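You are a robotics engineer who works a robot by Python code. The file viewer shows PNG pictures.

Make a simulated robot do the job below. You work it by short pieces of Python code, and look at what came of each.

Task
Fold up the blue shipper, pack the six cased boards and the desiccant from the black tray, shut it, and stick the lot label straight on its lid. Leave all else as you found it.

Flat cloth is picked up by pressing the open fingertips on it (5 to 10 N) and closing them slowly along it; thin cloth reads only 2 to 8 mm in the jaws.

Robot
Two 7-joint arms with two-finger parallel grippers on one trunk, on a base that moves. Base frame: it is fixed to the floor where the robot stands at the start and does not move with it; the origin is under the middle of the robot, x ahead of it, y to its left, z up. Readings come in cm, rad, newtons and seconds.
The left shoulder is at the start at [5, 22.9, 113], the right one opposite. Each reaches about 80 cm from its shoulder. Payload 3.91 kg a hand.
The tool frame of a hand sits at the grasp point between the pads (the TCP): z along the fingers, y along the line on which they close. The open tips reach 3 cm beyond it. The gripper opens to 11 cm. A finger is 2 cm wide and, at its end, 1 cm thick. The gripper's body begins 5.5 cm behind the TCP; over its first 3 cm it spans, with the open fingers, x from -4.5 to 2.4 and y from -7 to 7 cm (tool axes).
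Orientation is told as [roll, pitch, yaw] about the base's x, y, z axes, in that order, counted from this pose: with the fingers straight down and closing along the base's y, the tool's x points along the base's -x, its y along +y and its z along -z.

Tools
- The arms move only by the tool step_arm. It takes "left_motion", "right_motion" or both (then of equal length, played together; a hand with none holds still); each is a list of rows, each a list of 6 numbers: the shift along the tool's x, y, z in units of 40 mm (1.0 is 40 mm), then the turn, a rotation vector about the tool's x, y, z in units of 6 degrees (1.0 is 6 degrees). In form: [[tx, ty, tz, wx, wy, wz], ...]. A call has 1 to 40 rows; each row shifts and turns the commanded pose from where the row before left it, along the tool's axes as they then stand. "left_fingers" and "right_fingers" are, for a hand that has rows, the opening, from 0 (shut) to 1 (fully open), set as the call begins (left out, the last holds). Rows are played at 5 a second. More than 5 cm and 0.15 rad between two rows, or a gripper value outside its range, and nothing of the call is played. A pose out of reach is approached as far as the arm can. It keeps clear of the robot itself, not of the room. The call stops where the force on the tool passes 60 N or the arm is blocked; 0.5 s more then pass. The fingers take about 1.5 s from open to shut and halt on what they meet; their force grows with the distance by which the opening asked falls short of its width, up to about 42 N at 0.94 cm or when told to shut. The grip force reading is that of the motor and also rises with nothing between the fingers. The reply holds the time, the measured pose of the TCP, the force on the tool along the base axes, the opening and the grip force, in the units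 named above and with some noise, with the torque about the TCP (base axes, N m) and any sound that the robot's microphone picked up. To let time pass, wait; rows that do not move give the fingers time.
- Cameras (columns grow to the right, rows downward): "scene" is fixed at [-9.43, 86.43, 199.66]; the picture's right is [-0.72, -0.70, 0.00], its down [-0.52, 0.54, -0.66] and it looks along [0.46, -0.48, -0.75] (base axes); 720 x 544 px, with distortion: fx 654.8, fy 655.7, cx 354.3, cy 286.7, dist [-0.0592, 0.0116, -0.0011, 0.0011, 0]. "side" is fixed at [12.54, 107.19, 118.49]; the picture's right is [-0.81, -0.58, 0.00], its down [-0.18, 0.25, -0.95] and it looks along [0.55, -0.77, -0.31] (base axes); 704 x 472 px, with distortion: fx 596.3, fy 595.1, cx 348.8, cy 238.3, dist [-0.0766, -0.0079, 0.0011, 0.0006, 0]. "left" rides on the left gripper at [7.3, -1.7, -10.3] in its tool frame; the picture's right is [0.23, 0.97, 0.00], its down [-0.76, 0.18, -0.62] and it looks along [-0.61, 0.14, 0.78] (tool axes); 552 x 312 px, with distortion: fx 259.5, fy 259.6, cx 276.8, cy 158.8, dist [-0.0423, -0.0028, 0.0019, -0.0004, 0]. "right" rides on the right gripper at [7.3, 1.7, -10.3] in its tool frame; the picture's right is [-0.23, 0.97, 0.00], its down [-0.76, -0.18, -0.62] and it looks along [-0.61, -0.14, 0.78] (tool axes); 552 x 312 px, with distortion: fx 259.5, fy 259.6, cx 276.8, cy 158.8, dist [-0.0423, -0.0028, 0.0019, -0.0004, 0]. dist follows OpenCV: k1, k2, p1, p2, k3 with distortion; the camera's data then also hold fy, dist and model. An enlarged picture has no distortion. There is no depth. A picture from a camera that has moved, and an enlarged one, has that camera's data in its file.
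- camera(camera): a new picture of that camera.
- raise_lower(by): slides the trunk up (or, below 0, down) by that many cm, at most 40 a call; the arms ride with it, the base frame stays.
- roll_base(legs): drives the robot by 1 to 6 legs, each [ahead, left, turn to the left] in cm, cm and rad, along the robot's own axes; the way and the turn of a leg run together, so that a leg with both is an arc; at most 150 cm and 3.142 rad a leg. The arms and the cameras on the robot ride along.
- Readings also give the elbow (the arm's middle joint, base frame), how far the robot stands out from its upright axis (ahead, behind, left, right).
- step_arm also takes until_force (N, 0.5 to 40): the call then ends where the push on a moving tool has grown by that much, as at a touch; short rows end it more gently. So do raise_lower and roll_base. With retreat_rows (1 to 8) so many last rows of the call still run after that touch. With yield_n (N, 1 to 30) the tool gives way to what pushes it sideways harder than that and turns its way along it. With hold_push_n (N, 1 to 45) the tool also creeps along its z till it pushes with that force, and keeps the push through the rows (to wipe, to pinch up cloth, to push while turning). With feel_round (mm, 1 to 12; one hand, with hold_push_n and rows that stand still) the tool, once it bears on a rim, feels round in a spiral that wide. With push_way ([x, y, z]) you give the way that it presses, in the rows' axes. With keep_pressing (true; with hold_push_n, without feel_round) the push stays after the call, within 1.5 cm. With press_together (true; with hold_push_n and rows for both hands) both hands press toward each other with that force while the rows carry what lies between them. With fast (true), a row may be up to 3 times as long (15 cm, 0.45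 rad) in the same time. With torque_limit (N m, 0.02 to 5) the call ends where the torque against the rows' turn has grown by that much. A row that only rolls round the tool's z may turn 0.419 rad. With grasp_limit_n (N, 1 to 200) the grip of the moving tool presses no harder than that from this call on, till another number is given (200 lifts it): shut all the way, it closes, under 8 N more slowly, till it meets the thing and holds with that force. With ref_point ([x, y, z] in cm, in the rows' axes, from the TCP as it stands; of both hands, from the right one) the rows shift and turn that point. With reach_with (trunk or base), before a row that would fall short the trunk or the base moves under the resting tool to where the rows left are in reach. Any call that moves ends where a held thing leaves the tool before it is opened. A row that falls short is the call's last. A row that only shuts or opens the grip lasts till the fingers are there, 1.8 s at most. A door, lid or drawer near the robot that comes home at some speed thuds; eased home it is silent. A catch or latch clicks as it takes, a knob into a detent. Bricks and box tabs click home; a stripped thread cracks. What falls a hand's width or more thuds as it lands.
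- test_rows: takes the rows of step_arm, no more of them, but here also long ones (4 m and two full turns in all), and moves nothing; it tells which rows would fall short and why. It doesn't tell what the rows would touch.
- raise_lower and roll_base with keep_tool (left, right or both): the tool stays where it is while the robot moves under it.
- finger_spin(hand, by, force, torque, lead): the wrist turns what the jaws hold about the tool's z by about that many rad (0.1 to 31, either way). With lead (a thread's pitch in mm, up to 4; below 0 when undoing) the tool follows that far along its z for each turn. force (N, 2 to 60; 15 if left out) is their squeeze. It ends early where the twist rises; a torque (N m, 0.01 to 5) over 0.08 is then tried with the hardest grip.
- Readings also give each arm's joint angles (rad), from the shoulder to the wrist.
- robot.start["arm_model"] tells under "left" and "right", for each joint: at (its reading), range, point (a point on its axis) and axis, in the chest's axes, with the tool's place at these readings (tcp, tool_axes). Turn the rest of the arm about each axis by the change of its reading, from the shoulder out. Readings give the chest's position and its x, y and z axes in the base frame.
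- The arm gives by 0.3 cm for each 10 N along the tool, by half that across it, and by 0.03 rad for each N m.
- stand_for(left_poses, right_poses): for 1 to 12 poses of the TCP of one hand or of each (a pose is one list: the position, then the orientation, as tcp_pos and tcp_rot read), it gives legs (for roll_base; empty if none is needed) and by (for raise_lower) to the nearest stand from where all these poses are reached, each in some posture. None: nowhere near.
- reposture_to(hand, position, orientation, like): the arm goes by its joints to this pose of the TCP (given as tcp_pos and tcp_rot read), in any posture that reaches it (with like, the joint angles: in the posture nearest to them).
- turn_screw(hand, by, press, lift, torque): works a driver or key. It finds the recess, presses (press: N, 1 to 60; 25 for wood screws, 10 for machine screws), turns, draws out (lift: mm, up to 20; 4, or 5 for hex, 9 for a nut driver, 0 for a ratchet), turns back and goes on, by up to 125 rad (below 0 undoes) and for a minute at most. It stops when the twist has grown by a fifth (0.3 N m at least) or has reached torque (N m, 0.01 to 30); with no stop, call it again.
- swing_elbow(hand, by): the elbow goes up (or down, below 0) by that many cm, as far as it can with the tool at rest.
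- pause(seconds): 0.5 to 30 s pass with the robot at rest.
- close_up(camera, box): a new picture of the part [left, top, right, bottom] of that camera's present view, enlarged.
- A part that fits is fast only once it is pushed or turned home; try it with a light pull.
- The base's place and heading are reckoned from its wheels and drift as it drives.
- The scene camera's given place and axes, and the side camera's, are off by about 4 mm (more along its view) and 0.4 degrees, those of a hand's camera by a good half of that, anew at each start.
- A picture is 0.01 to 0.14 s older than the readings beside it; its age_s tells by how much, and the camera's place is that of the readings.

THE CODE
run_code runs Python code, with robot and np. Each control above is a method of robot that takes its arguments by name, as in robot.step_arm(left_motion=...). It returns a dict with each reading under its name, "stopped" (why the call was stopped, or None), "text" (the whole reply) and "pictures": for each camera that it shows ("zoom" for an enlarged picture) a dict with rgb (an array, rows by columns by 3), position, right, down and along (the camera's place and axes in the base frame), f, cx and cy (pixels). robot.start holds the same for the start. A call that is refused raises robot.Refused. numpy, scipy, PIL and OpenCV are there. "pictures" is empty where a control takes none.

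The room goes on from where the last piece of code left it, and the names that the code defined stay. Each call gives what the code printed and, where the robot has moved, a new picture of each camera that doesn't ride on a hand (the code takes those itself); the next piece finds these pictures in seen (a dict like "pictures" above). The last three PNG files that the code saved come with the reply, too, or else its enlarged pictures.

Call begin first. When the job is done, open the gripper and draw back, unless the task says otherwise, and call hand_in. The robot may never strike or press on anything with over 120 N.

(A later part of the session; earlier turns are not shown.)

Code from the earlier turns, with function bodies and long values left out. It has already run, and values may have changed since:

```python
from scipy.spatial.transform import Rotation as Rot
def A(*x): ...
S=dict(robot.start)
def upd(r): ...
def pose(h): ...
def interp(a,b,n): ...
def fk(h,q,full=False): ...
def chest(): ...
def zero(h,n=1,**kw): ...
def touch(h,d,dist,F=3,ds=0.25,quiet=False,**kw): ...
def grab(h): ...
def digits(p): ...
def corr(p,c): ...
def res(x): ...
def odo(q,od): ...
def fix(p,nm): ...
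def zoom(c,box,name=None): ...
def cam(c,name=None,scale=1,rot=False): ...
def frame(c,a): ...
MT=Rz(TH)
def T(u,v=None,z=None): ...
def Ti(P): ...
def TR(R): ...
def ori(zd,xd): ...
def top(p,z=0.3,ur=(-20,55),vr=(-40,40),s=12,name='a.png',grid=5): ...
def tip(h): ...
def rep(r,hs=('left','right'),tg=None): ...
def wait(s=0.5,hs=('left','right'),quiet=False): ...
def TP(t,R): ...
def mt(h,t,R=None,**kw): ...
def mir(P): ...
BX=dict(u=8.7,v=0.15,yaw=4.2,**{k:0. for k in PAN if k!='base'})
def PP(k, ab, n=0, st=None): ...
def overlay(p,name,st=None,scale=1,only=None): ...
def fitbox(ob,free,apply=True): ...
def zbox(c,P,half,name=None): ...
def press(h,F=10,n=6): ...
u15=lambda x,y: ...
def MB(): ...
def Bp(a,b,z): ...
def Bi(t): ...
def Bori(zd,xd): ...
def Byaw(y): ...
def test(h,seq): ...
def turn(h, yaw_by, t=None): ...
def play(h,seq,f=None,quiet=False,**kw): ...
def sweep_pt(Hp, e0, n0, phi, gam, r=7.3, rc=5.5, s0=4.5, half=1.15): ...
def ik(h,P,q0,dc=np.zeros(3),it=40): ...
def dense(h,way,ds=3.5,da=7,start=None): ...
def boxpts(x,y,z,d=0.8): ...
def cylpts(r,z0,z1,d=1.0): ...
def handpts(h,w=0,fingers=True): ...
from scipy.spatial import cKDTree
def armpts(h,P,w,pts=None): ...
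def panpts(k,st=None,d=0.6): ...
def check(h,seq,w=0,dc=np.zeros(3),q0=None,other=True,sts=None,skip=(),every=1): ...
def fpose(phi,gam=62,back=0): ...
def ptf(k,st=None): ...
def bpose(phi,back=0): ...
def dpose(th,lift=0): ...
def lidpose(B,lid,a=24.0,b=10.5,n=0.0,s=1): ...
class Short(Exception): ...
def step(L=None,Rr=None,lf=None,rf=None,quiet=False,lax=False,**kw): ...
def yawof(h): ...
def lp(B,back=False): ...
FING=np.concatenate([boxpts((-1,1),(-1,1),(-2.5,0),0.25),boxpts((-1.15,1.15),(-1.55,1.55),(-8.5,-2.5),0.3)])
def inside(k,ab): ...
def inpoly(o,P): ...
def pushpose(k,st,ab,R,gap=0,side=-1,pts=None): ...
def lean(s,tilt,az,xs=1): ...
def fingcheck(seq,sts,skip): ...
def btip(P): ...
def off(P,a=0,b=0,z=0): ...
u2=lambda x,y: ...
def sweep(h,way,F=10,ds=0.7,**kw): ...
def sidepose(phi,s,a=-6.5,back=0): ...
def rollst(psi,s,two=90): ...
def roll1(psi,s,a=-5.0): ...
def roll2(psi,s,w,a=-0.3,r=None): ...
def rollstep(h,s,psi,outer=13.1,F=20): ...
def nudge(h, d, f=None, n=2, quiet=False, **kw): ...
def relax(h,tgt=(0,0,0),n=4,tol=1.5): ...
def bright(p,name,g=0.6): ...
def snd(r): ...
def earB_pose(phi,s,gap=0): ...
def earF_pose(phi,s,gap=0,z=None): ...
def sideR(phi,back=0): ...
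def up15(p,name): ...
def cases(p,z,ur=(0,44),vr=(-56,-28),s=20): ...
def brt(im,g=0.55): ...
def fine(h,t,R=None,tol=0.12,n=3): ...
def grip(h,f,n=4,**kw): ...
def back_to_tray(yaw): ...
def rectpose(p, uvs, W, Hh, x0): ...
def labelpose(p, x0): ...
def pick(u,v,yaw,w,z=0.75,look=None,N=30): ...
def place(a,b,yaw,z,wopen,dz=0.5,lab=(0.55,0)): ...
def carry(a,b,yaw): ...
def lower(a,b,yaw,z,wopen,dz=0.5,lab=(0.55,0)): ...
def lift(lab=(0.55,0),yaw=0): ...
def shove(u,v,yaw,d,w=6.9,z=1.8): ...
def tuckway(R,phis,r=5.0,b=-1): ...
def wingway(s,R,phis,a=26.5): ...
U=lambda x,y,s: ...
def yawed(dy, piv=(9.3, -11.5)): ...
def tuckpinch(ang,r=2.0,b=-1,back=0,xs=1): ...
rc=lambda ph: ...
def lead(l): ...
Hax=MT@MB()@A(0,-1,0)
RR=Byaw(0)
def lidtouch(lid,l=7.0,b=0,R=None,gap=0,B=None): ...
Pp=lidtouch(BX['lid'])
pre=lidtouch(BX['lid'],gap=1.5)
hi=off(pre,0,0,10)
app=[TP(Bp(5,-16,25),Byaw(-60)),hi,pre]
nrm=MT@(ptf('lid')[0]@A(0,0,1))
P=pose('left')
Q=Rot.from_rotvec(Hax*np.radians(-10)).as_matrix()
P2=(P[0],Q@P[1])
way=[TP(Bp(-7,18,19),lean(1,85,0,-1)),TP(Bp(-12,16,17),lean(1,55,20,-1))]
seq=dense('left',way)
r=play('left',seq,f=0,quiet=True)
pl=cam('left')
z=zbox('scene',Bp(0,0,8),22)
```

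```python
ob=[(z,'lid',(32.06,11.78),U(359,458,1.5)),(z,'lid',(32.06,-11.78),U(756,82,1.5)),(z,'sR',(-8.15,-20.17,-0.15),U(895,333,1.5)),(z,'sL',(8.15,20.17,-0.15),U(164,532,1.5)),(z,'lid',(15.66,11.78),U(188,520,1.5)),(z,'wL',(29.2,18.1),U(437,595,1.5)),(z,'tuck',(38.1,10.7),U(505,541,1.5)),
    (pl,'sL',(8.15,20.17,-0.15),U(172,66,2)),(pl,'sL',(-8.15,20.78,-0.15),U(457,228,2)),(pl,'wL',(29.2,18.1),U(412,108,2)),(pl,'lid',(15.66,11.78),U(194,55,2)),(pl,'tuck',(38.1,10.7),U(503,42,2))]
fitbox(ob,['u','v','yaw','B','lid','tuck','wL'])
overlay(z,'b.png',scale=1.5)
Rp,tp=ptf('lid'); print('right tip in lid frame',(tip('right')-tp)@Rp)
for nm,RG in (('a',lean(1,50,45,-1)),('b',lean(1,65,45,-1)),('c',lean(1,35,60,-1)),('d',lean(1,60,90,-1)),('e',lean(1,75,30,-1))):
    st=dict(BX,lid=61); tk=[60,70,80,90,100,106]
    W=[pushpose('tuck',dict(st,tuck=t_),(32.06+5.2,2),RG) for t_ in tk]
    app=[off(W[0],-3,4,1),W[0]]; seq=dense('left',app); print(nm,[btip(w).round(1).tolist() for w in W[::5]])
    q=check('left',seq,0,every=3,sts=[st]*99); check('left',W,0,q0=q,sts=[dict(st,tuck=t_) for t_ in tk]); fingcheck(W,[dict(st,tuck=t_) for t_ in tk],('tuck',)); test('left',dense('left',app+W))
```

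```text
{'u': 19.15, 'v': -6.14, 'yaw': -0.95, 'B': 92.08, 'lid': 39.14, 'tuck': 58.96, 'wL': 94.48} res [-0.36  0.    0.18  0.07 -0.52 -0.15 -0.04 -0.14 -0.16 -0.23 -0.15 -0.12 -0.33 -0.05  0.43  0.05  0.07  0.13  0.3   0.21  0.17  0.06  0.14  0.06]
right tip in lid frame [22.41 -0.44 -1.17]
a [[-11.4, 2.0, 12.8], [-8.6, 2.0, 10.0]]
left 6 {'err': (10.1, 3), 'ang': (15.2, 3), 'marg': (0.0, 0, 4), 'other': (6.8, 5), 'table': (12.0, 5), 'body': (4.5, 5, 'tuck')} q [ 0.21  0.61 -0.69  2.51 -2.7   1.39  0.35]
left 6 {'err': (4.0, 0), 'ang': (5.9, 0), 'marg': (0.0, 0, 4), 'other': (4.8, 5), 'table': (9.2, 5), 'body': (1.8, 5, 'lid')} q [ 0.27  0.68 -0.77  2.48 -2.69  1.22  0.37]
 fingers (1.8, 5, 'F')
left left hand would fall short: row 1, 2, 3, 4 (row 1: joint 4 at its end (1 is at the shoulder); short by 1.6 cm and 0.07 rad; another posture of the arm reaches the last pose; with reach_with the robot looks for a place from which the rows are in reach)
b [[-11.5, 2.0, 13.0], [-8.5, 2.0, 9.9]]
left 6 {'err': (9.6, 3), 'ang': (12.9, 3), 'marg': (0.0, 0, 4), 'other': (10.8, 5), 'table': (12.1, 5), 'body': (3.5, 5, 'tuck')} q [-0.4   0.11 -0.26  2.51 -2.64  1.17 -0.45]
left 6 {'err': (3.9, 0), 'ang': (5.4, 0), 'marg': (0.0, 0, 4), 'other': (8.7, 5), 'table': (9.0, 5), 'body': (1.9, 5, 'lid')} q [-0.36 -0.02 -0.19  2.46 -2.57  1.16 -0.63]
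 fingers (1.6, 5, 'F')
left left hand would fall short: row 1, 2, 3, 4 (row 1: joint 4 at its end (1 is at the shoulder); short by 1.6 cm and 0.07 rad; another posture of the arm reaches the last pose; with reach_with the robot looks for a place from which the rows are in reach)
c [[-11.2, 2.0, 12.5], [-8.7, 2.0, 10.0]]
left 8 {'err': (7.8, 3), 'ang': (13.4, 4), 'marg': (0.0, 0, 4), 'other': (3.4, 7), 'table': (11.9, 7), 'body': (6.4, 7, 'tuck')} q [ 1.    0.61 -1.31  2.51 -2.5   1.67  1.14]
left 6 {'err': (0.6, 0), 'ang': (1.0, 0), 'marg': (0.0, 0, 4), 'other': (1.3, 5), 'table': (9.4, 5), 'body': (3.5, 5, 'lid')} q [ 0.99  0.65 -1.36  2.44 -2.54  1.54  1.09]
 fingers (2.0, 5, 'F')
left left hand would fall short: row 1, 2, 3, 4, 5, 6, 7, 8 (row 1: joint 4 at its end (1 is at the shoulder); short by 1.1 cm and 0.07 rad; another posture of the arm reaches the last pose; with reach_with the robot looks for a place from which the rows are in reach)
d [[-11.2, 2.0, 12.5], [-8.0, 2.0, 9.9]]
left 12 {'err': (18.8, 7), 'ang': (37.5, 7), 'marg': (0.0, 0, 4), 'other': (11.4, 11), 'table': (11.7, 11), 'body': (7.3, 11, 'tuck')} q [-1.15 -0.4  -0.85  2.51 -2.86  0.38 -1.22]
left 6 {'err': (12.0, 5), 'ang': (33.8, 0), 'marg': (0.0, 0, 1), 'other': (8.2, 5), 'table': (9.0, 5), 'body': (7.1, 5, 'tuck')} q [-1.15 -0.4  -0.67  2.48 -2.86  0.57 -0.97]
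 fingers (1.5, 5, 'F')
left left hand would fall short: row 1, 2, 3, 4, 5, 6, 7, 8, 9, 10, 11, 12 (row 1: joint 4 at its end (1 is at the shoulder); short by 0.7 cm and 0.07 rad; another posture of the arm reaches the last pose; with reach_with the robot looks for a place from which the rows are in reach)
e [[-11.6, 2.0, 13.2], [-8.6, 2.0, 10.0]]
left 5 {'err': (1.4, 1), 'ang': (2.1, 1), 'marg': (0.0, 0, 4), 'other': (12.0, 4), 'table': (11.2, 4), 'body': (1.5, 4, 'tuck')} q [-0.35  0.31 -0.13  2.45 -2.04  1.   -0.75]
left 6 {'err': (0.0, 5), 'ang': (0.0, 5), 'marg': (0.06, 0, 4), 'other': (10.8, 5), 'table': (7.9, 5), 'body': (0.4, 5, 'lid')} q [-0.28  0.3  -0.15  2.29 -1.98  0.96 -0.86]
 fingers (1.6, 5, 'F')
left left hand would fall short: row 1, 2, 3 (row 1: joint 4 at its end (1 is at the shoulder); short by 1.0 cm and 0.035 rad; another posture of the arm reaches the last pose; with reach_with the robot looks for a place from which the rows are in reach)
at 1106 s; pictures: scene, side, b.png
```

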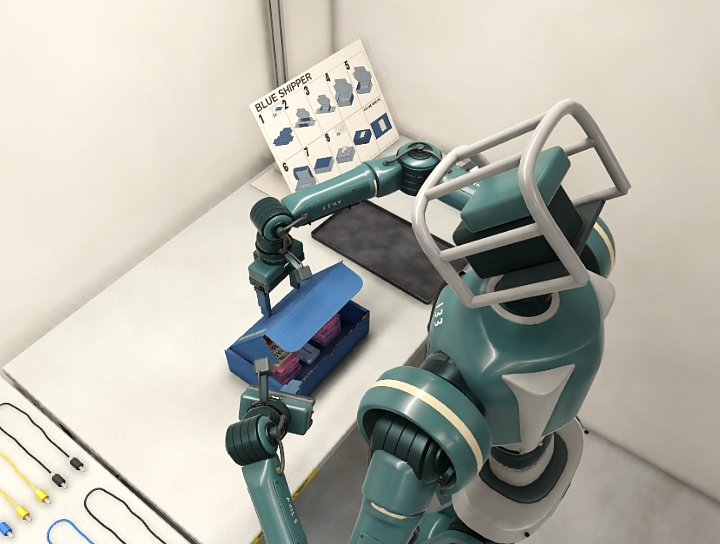

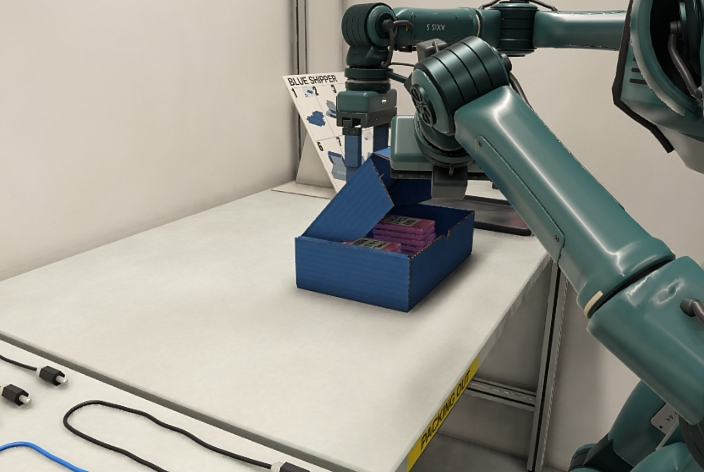

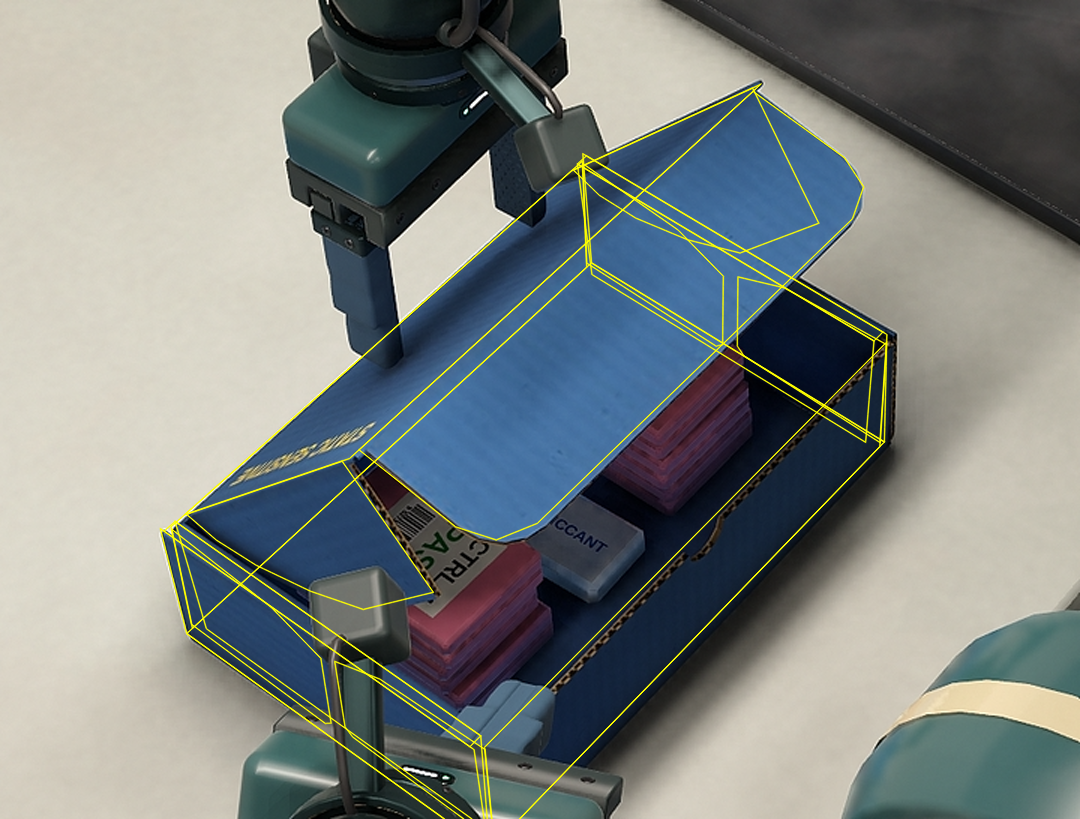

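```python
r=upd(robot.raise_lower(by=6,keep_tool='right')); rep(r); print(Ti(chest()[0])); wait(0.5)
for nm,RG in (('b',lean(1,70,40,-1)),('e',lean(1,75,35,-1)),('f',lean(1,55,35,-1)),('g',lean(1,80,45,-1))):
    st=dict(BX,lid=59); tk=[60,70,80,90,100,106]
    W=[pushpose('tuck',dict(st,tuck=t_),(32.06+5.2,2),RG) for t_ in tk]
    app=[off(W[0],-1.5,6,1.5),W[0]]; seq=dense('left',app); print(nm,[btip(w).round(1).tolist() for w in W[::5]])
    q=check('left',seq,0,every=3,sts=[st]*99); check('left',W,0,q0=q,sts=[dict(st,tuck=t_) for t_ in tk]); fingcheck(W,[dict(st,tuck=t_) for t_ in tk],('tuck',)); test('left',dense('left',app+W))
```

```text
L tip [ 6.38  8.77 23.  ] z [ 0.31 -0.76 -0.57] F [0.5 0.7 0.2] w 0.0 32.3 
R tip [23.64 -6.69 13.24] z [ 0.    0.01 -1.  ] F [ 1.1 -1.2  0.4] w 8.02 0.0 
[-25.76  -8.29  41.4 ]
  L tip [ 6.37  8.76 22.99] meanF [ 0.11  0.08 -0.32] M [-0.01  0.    0.  ] w 0.0
  R tip [23.65 -6.69 13.28] meanF [0.63 0.52 0.85] M [ 0.06  0.02 -0.06] w 8.02
b [[-11.4, 2.0, 13.7], [-8.3, 2.0, 10.5]]
left 6 {'err': (0.6, 1), 'ang': (0.8, 1), 'marg': (0.0, 0, 4), 'other': (11.5, 5), 'table': (12.6, 5), 'body': (2.8, 5, 'tuck')} q [-0.49  0.18 -0.18  2.41 -2.31  0.91 -0.76]
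left 6 {'err': (0.0, 5), 'ang': (0.0, 5), 'marg': (0.1, 0, 4), 'other': (9.7, 5), 'table': (9.4, 5), 'body': (1.3, 5, 'lid')} q [-0.4   0.19 -0.19  2.25 -2.24  0.85 -0.83]
 fingers (2.1, 5, 'F')
left left hand would fall short: row 2 (row 2: joint 4 at its end (1 is at the shoulder); short by 2.6 cm and 0.087 rad; another posture of the arm reaches the last pose; with reach_with the robot looks for a place from which the rows are in reach)
e [[-11.4, 2.0, 13.8], [-8.4, 2.0, 10.5]]
left 6 {'err': (0.0, 5), 'ang': (0.0, 5), 'marg': (0.02, 0, 4), 'other': (11.8, 5), 'table': (11.8, 5), 'body': (2.0, 5, 'tuck')} q [-0.47  0.2  -0.13  2.34 -2.05  0.9  -0.97]
left 6 {'err': (0.0, 5), 'ang': (0.0, 5), 'marg': (0.17, 0, 4), 'other': (10.8, 5), 'table': (8.5, 5), 'body': (1.0, 5, 'lid')} q [-0.38  0.2  -0.15  2.18 -1.99  0.86 -1.06]
 fingers (2.1, 5, 'F')
left every row is in reach
f [[-11.3, 2.0, 13.6], [-8.5, 2.0, 10.5]]
left 5 {'err': (1.1, 1), 'ang': (1.7, 1), 'marg': (0.0, 0, 4), 'other': (7.3, 4), 'table': (12.8, 4), 'body': (3.4, 4, 'tuck')} q [-0.2   0.39 -0.34  2.46 -2.48  1.19 -0.34]
left 6 {'err': (0.0, 5), 'ang': (0.0, 5), 'marg': (0.05, 0, 4), 'other': (5.6, 5), 'table': (9.7, 5), 'body': (0.5, 5, 'lid')} q [-0.16  0.38 -0.35  2.31 -2.45  1.11 -0.41]
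 fingers (2.3, 5, 'F')
left left hand would fall short: row 1, 2, 3 (row 1: joint 4 at its end (1 is at the shoulder); short by 0.7 cm and 0.017 rad; another posture of the arm reaches the last pose; with reach_with the robot looks for a place from which the rows are in reach)
g [[-11.4, 2.0, 13.8], [-8.3, 2.0, 10.5]]
left 7 {'err': (0.5, 1), 'ang': (0.7, 1), 'marg': (0.0, 0, 4), 'other': (12.0, 6), 'table': (10.9, 6), 'body': (2.6, 6, 'tuck')} q [-0.61  0.06 -0.15  2.34 -2.06  0.73 -1.12]
left 6 {'err': (0.0, 5), 'ang': (0.0, 5), 'marg': (0.17, 0, 4), 'other': (11.0, 5), 'table': (7.6, 5), 'body': (2.5, 5, '2L')} q [-0.5   0.07 -0.15  2.18 -1.99  0.69 -1.19]
 fingers (2.1, 5, 'F')
left left hand would fall short: row 2 (row 2: joint 4 at its end (1 is at the shoulder); short by 2.1 cm and 0.105 rad; another posture of the arm reaches the last pose; with reach_with the robot looks for a place from which the rows are in reach)
at 1108 s; pictures: scene, side
```

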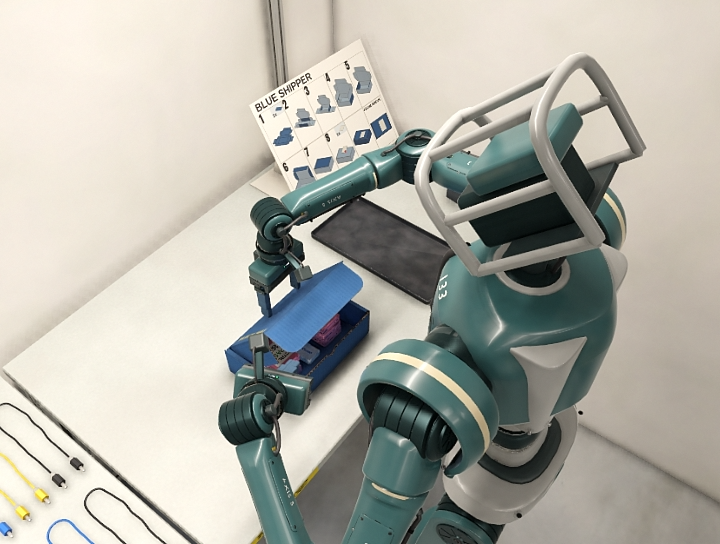

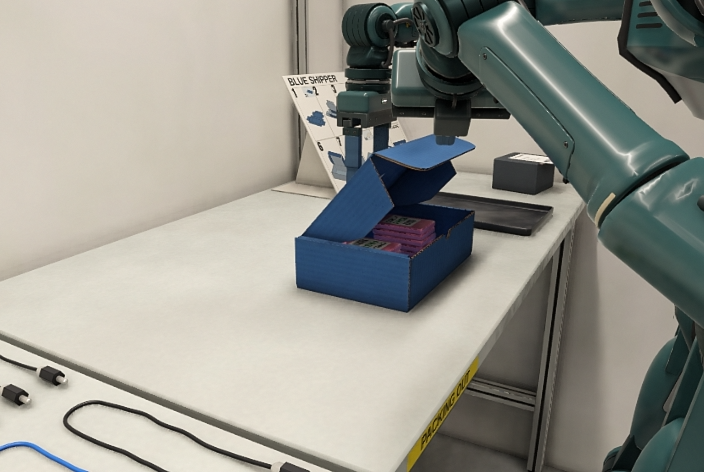

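```python
def lidarc(d,P0=None,edge=-1.0):
    # right-hand pose after the stuck contact has turned d degrees (closing) about the lid's hinge
    P0=P0 or pose('right'); C=P0[0]+3*P0[1][:,2]+MT@MB()@A(edge,0,0)
    Hp=T(PP('lid',(15.66,0))); ax=MT@MB()@A(0,-1,0)
    return (P0[0]+Hp+Rot.from_rotvec(ax*np.radians(d)).apply(C-Hp)-C,P0[1])
d=150-BX['B']-BX['lid']; P0=pose('right')
r=play('right',[lidarc(x,P0) for x in np.linspace(0,d,11)[1:]],until_force=8,quiet=True); rep(r,['right']); assert not r.get('stopped')
BX['lid']+=d; wait(0.5)
RG=lean(1,80,45,-1)
G0=pushpose('tuck',BX,(32.06+5.2,2),RG,gap=1.5); print(btip(G0))
way=[TP(Bp(-12,14,15),lean(1,70,25,-1)),off(G0,-0.5,4,0),G0]
seq=dense('left',way); check('left',seq,0,every=1); test('left',seq)
```

```text
R tip [22.14 -6.5  11.73] z [ 0.    0.01 -1.  ] F [ 1.7 -0.   2.2] w 8.03 0.1 
  L tip [ 6.36  8.73 23.01] meanF [-0.24 -0.25  0.26] M [0.02 0.02 0.01] w 0.0
  R tip [22.13 -6.5  11.72] meanF [ 2.04 -0.31  1.89] M [ 0.08 -0.05 -0.02] w 8.03
[-12.01   2.    15.57]
left 9 {'err': (0.0, 8), 'ang': (0.0, 8), 'marg': (0.09, 0, 4), 'other': (8.7, 8), 'table': (12.7, 6), 'body': (3.7, 8, 'tuck')} q [-0.64 -0.   -0.12  2.41 -2.11  0.81 -1.1 ]
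left every row is in reach
at 1111 s; pictures: scene, side
```

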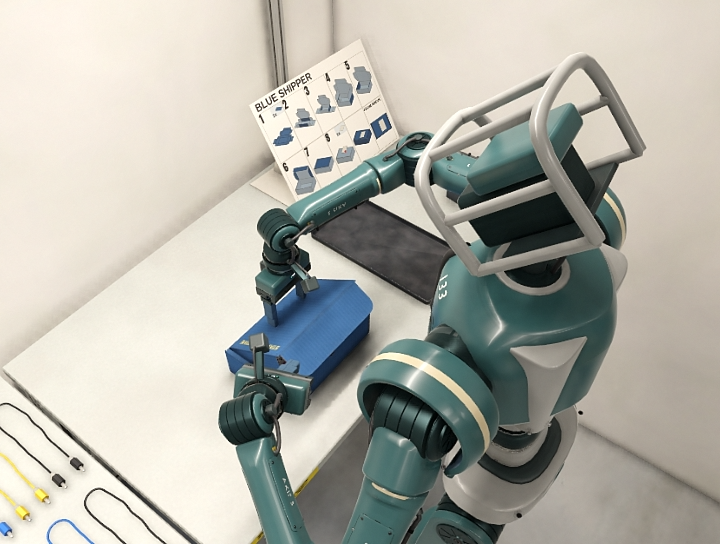

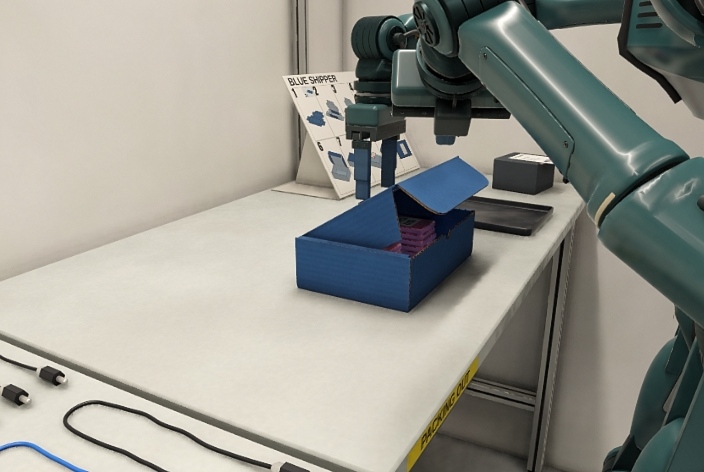

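```python
zs=zbox('side',Bp(0,4,8),16); overlay(zs,'b.png',scale=1.5)
r=play('left',dense('left',[way[0],TP(Bp(-12.5,13,13),lean(1,80,25,-1))]),quiet=True); rep(r,['left']); wait(0.5,quiet=True)
pl=cam('left'); overlay(pl,'a.png',scale=2); bright(pl,'c.png',0.7)
```

```text
L tip [ 6.74  7.07 12.91] z [ 0.4  -0.9  -0.17] F [-0.  -0.9  0.4] w 0.0 32.3
at 1113 s; pictures: scene, side, b.png, a.png, c.png
```

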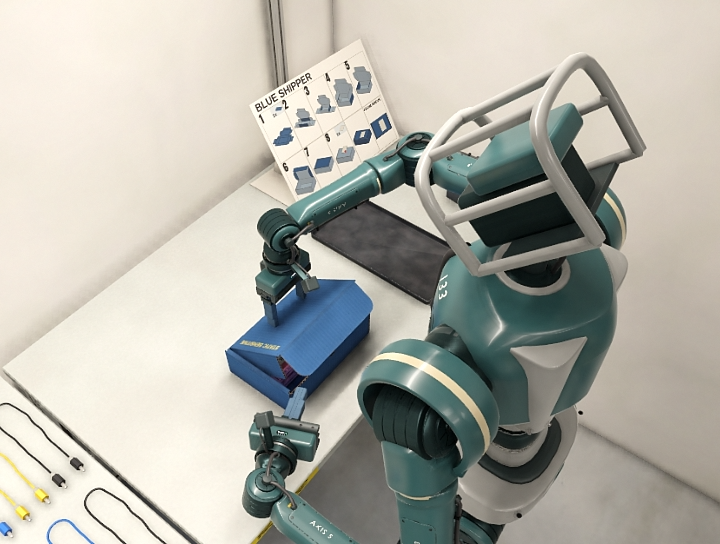

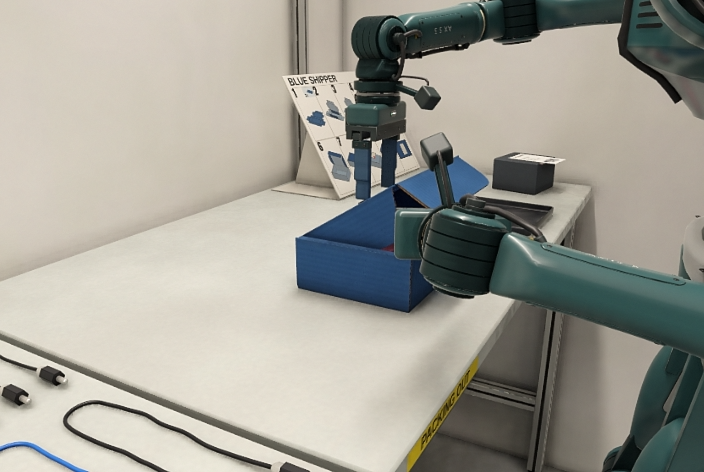

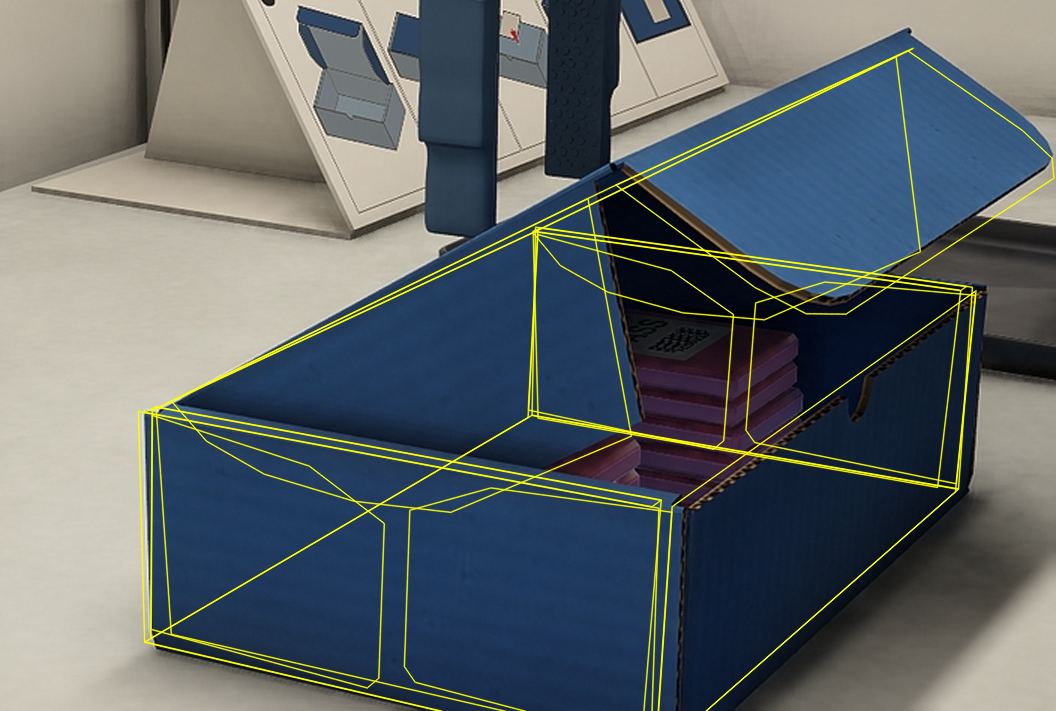

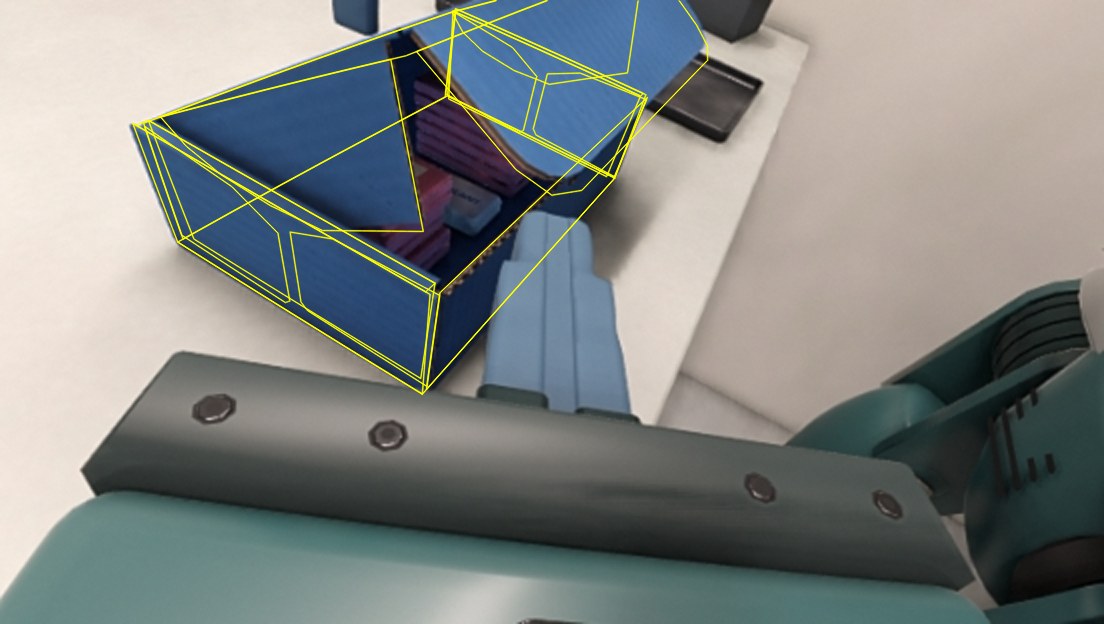

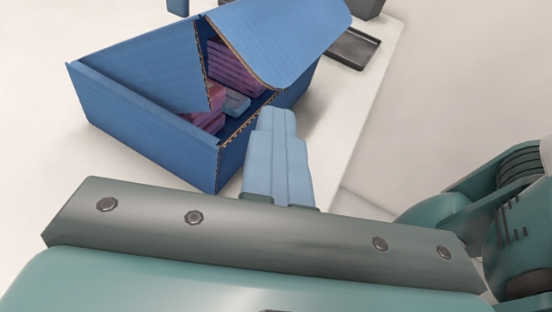

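```python
ob=[(pl,'sL',(8.15,20.17,-0.15),U(131,124,2)),(pl,'sL',(-8.15,20.78,-0.15),U(437,281,2)),(pl,'lid',(32.06,11.78),U(408,33,2)),(pl,'wL',(29.2,18.1),U(417,216,2)),(pl,'wL',(31.4,11.78),U(388,42,2)),(pl,'tuck',(38.1,10.7),U(545,176,2)),(pl,'sR',(-8.15,-20.17,-0.15),U(649,96,2)),(pl,'base',(-8.36,12.86,-0.15),U(429,388,2)),(pl,'base',(8.36,12.86,-0.15),U(178,242,2))]
fitbox(ob,['u','v','yaw','lid','tuck'])
overlay(pl,'a.png',scale=2); overlay(zs,'b.png',scale=1.5)
for l in (BX['lid'],58,60,62,64,66):
    print(round(l,1),'crease',Bi(PP('lid',(32.06,0),0,dict(BX,lid=l))).round(2),[(t_,Bi(PP('tuck',(38.72,0),-0.15,dict(BX,lid=l,tuck=t_))).round(2)[[0,2]].tolist()) for t_ in (100,105,110)])
```

```text
{'u': 19.03, 'v': -6.19, 'yaw': -1.17, 'lid': 55.74, 'tuck': 61.66} res [ 0.36 -0.14 -0.02 -0.01 -0.28  0.03  0.29  0.16 -0.11 -0.11  0.09  0.11 -0.26 -0.32 -0.31  0.4   0.16  0.1 ]
55.7 crease [-5.79  0.   16.18] [(100, [-8.44, 10.07]), (105, [-7.9, 9.86]), (110, [-7.34, 9.7])]
58 crease [-6.12  0.   15.62] [(100, [-8.53, 9.41]), (105, [-7.98, 9.23]), (110, [-7.41, 9.09])]
60 crease [-6.4   0.   15.12] [(100, [-8.59, 8.83]), (105, [-8.03, 8.67]), (110, [-7.46, 8.55])]
62 crease [-6.66  0.   14.61] [(100, [-8.63, 8.25]), (105, [-8.06, 8.1]), (110, [-7.49, 8.0])]
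64 crease [-6.9  -0.   14.09] [(100, [-8.64, 7.67]), (105, [-8.08, 7.54]), (110, [-7.5, 7.46])]
66 crease [-7.12  0.   13.57] [(100, [-8.64, 7.08]), (105, [-8.07, 6.97]), (110, [-7.49, 6.92])]
at 1113 s; pictures: a.png, b.png
```

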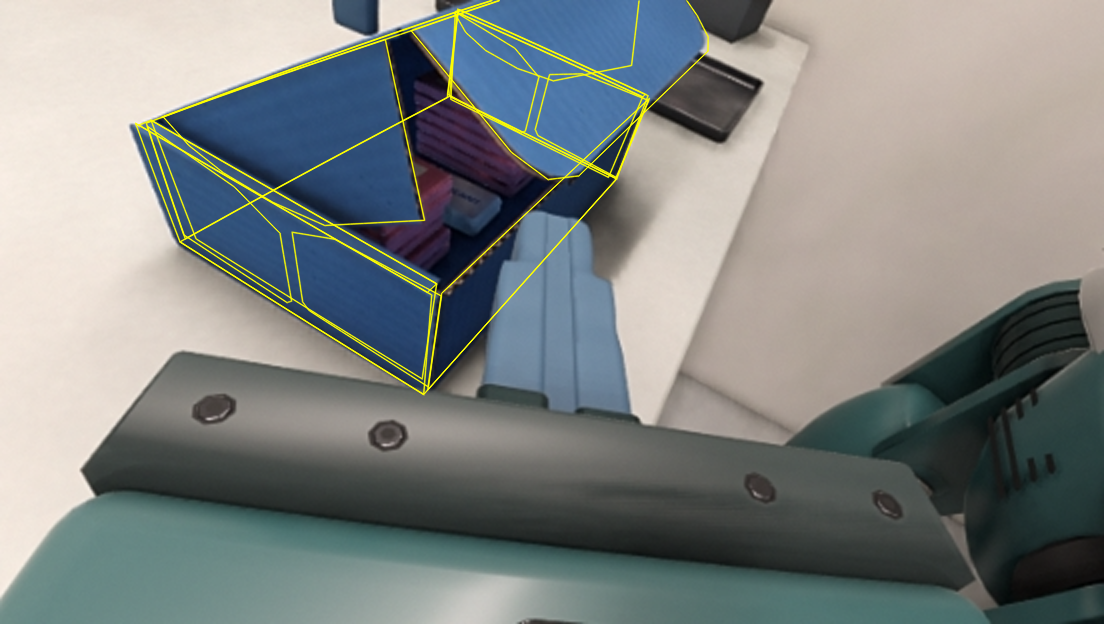

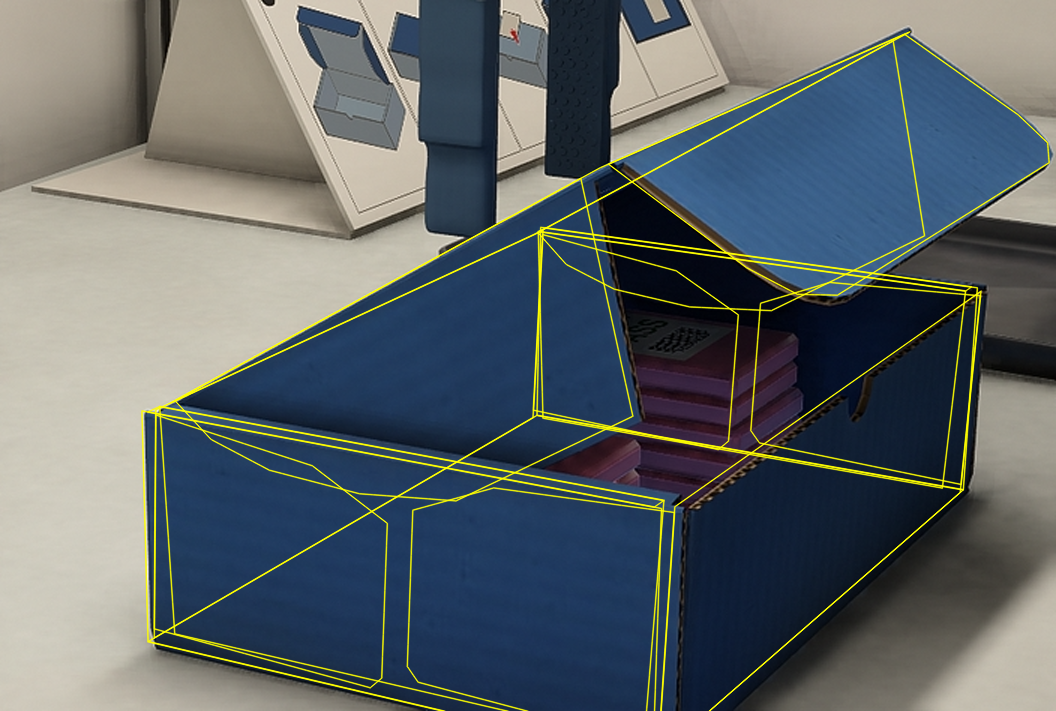

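```python
P0=pose('right'); r=play('right',[lidarc(x,P0) for x in (1.2,2.4,3.5)],until_force=8,quiet=True); BX['lid']+=3.3
RG=lean(1,80,45,-1)
Rp,tp=ptf('tuck'); Qf=FING@(MT.T@RG).T; cor=Qf[np.argmax(Qf@Rp[:,2])]; print('corner offset',cor@MB())
def guide(lid,tuck,r=5.2,b=2.5,gap=0,st=None):
    return TP(PP('tuck',(32.06+r,b),-0.15-gap,dict(st or BX,lid=lid,tuck=tuck))-cor,RG)
G0=guide(BX['lid'],BX['tuck'],gap=1.2)
seq=dense('left',[off(G0,-0.5,4,0),G0],ds=1.5); check('left',seq,0); 
r=play('left',seq,until_force=4,quiet=True); rep(r,['left']); assert not r.get('stopped')
sweep('left',[guide(BX['lid'],t_) for t_ in (62,70,78,86,94,100,106)],F=10,ds=0.4,quiet=True); wait(0.5)
BX['tuck']=104
pl=cam('left'); overlay(pl,'a.png',scale=2); bright(zoom('left',[160,40,380,165]),'c.png',0.7)
zs=zbox('side',Bp(0,4,8),16); overlay(zs,'b.png',scale=1.5)
```

```text
corner offset [ 0.58  0.83 -0.98]
left 9 {'err': (0.0, 8), 'ang': (0.0, 8), 'marg': (0.12, 5, 4), 'other': (8.8, 8), 'table': (10.3, 0), 'body': (3.3, 8, 'tuck')} q [-0.65 -0.03 -0.12  2.38 -2.08  0.81 -1.16]
L tip [ 6.96 -4.05 14.74] z [ 0.68 -0.71 -0.17] F [ 0.6  0.  -0.5] w 0.0 32.3 
  L tip [11.09 -4.56 11.19] meanF [-3.99  1.16  0.06] M [ 0.03  0.02 -0.01] w 0.0
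  R tip [21.66 -6.66 11.16] meanF [ 2.38 -0.3   1.16] M [ 0.05 -0.03 -0.1 ] w 8.02
at 1123 s; pictures: scene, side, a.png, c.png, b.png
```

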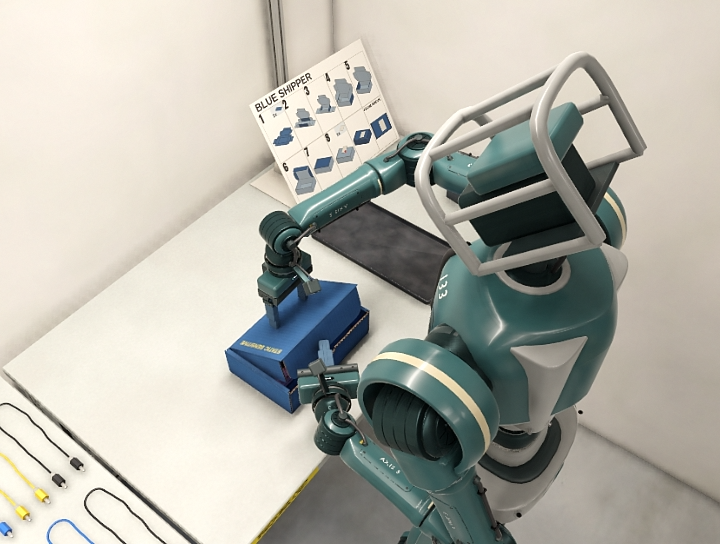

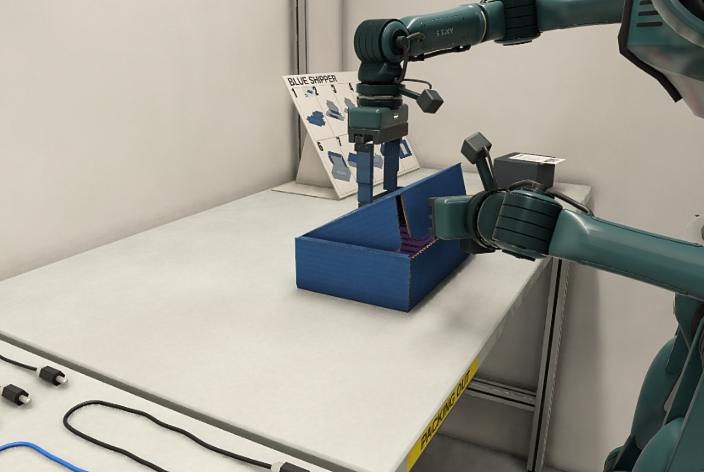

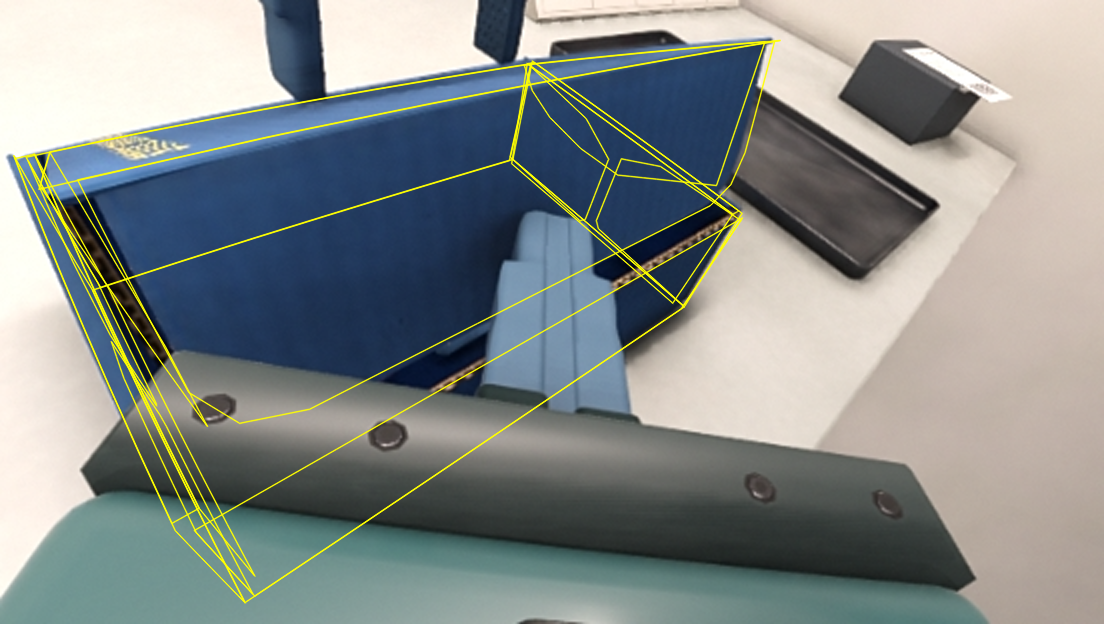

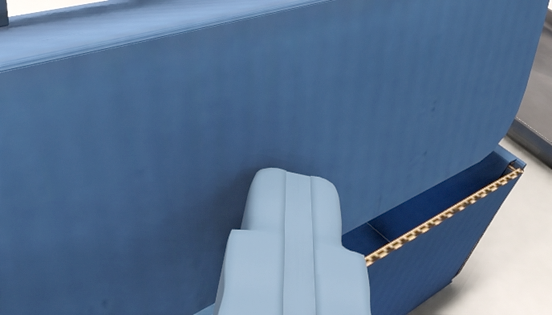

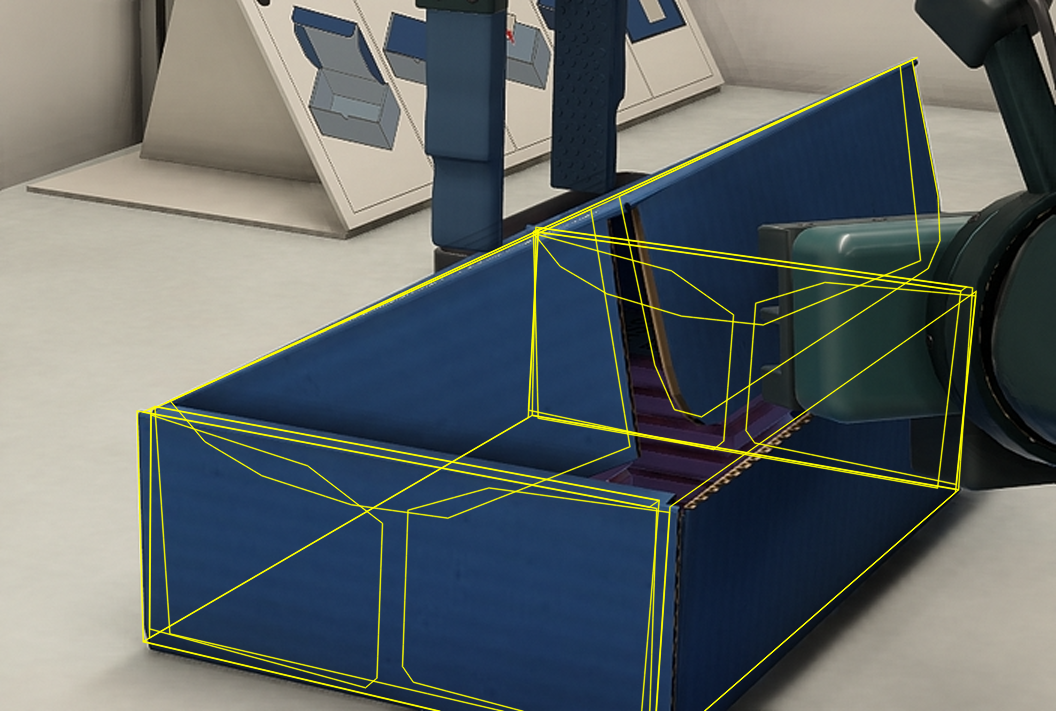

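```python
PL=pose('left'); PR=pose('right'); g0=guide(BX['lid'],106); l0=BX['lid']
ds_=np.linspace(0,7,11)[1:]
Ls=[(PL[0]+guide(l0+0.85*x,106+min(x,2))[0]-g0[0],PL[1]) for x in ds_]; Rs=[lidarc(x,PR) for x in ds_]
print(btip(Ls[-1]),btip(Rs[-1]))
check('left',Ls[-1:],0,sts=[dict(BX,lid=l0+7,tuck=107)]); fingcheck(Ls[-1:],[dict(BX,lid=l0+7,tuck=107)],('tuck',))
r=step(L=Ls,Rr=Rs,until_force=14,quiet=True); rep(r); wait(0.5)
BX['lid']=l0+6.5; BX['tuck']=106
pl=cam('left'); overlay(pl,'a.png',scale=2); bright(zoom('left',[160,40,380,165]),'c.png',0.7)
zs=zbox('side',Bp(0,4,8),16); bright(zs,'b.png',0.7)
```

```text
[-8.01  1.46  9.52] [ 2.24 -0.42 10.35]
left 1 {'err': (0.0, 0), 'ang': (0.0, 0), 'marg': (0.37, 0, 2), 'other': (8.8, 0), 'table': (6.7, 0), 'body': (1.4, 0, 'F')} q [-0.5  -0.03 -0.11  2.14 -1.98  0.77 -1.28]
 fingers (1.1, 0, 'F')
L tip [11.04 -4.58  9.47] z [ 0.68 -0.71 -0.18] F [-4.   1.6 -0.7] w 0.0 32.3 
R tip [21.26 -6.55 10.46] z [ 0.    0.01 -1.  ] F [ 1.5 -0.2  4.9] w 8.02 0.1 
  L tip [11.03 -4.58  9.45] meanF [-3.08  0.88 -1.01] M [0.   0.02 0.01] w 0.0
  R tip [21.26 -6.56 10.44] meanF [2.47 0.07 4.55] M [ 0.19 -0.02 -0.1 ] w 8.02
at 1126 s; pictures: scene, side, a.png, c.png, b.png
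```

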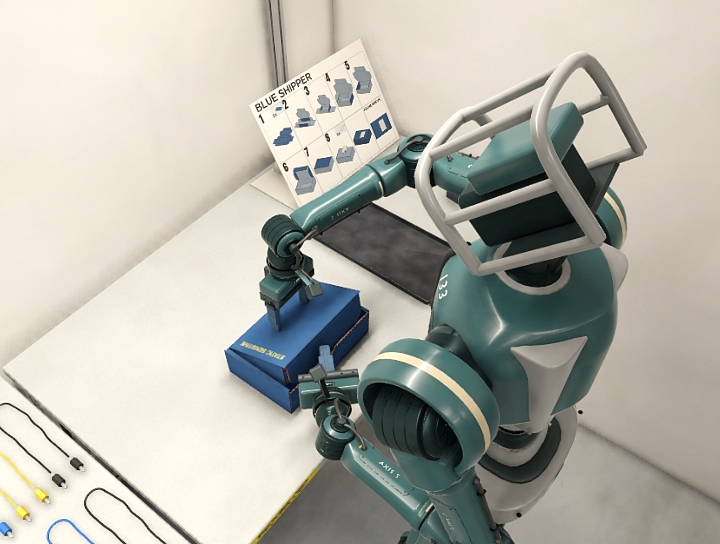

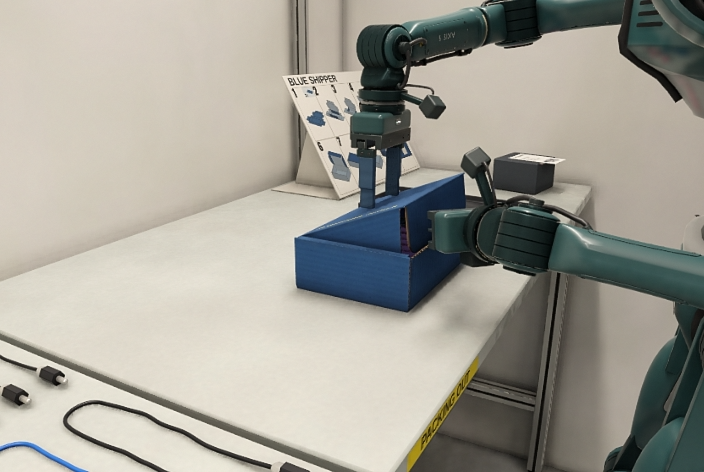

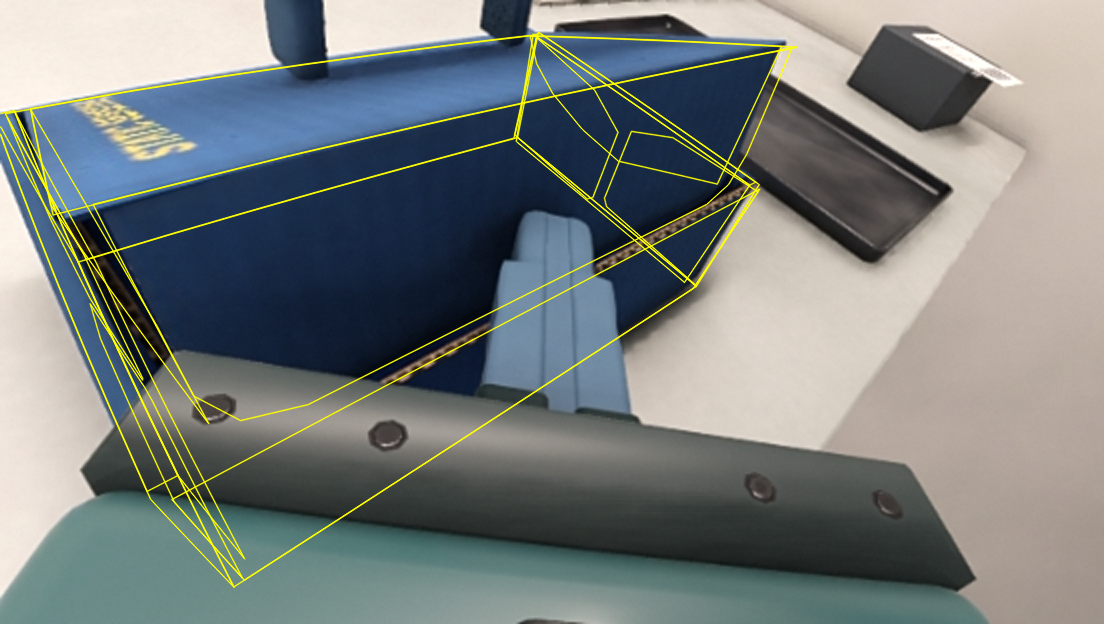

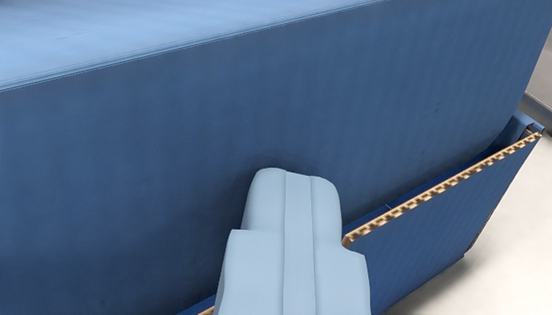

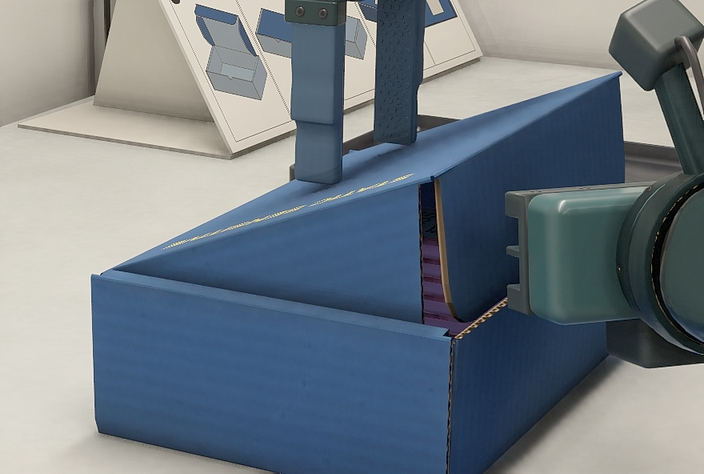

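```python
PL=pose('left'); PR=pose('right'); l0=BX['lid']
ds_=np.linspace(0,4.5,8)[1:]
Ls=[off(PL,-0.1*x/4.5,0,-0.55*x/4.5) for x in ds_]; Rs=[off(lidarc(x,PR),0,0,-0.1) for x in ds_]
r=step(L=Ls,Rr=Rs,until_force=18,quiet=True); rep(r); wait(0.5)
BX['lid']=l0+4
bright(zoom('left',[160,40,380,165]),'c.png',0.7)
zs=zbox('side',Bp(-4,8,8),10); bright(zs,'b.png',0.7)
```

```text
L tip [10.7  -4.41  8.83] z [ 0.68 -0.71 -0.18] F [-3.2 -0.1 -2.3] w 0.0 32.0 
R tip [21.18 -6.61  9.97] z [ 0.    0.01 -1.  ] F [ 3.1 -0.2  7.6] w 8.01 0.1 
  L tip [10.69 -4.41  8.81] meanF [-3.12  0.2  -2.4 ] M [ 0.02  0.09 -0.07] w 0.0
  R tip [21.17 -6.61  9.95] meanF [ 2.77 -0.08  8.37] M [ 0.16  0.   -0.04] w 8.01
at 1128 s; pictures: scene, side, c.png, b.png
```

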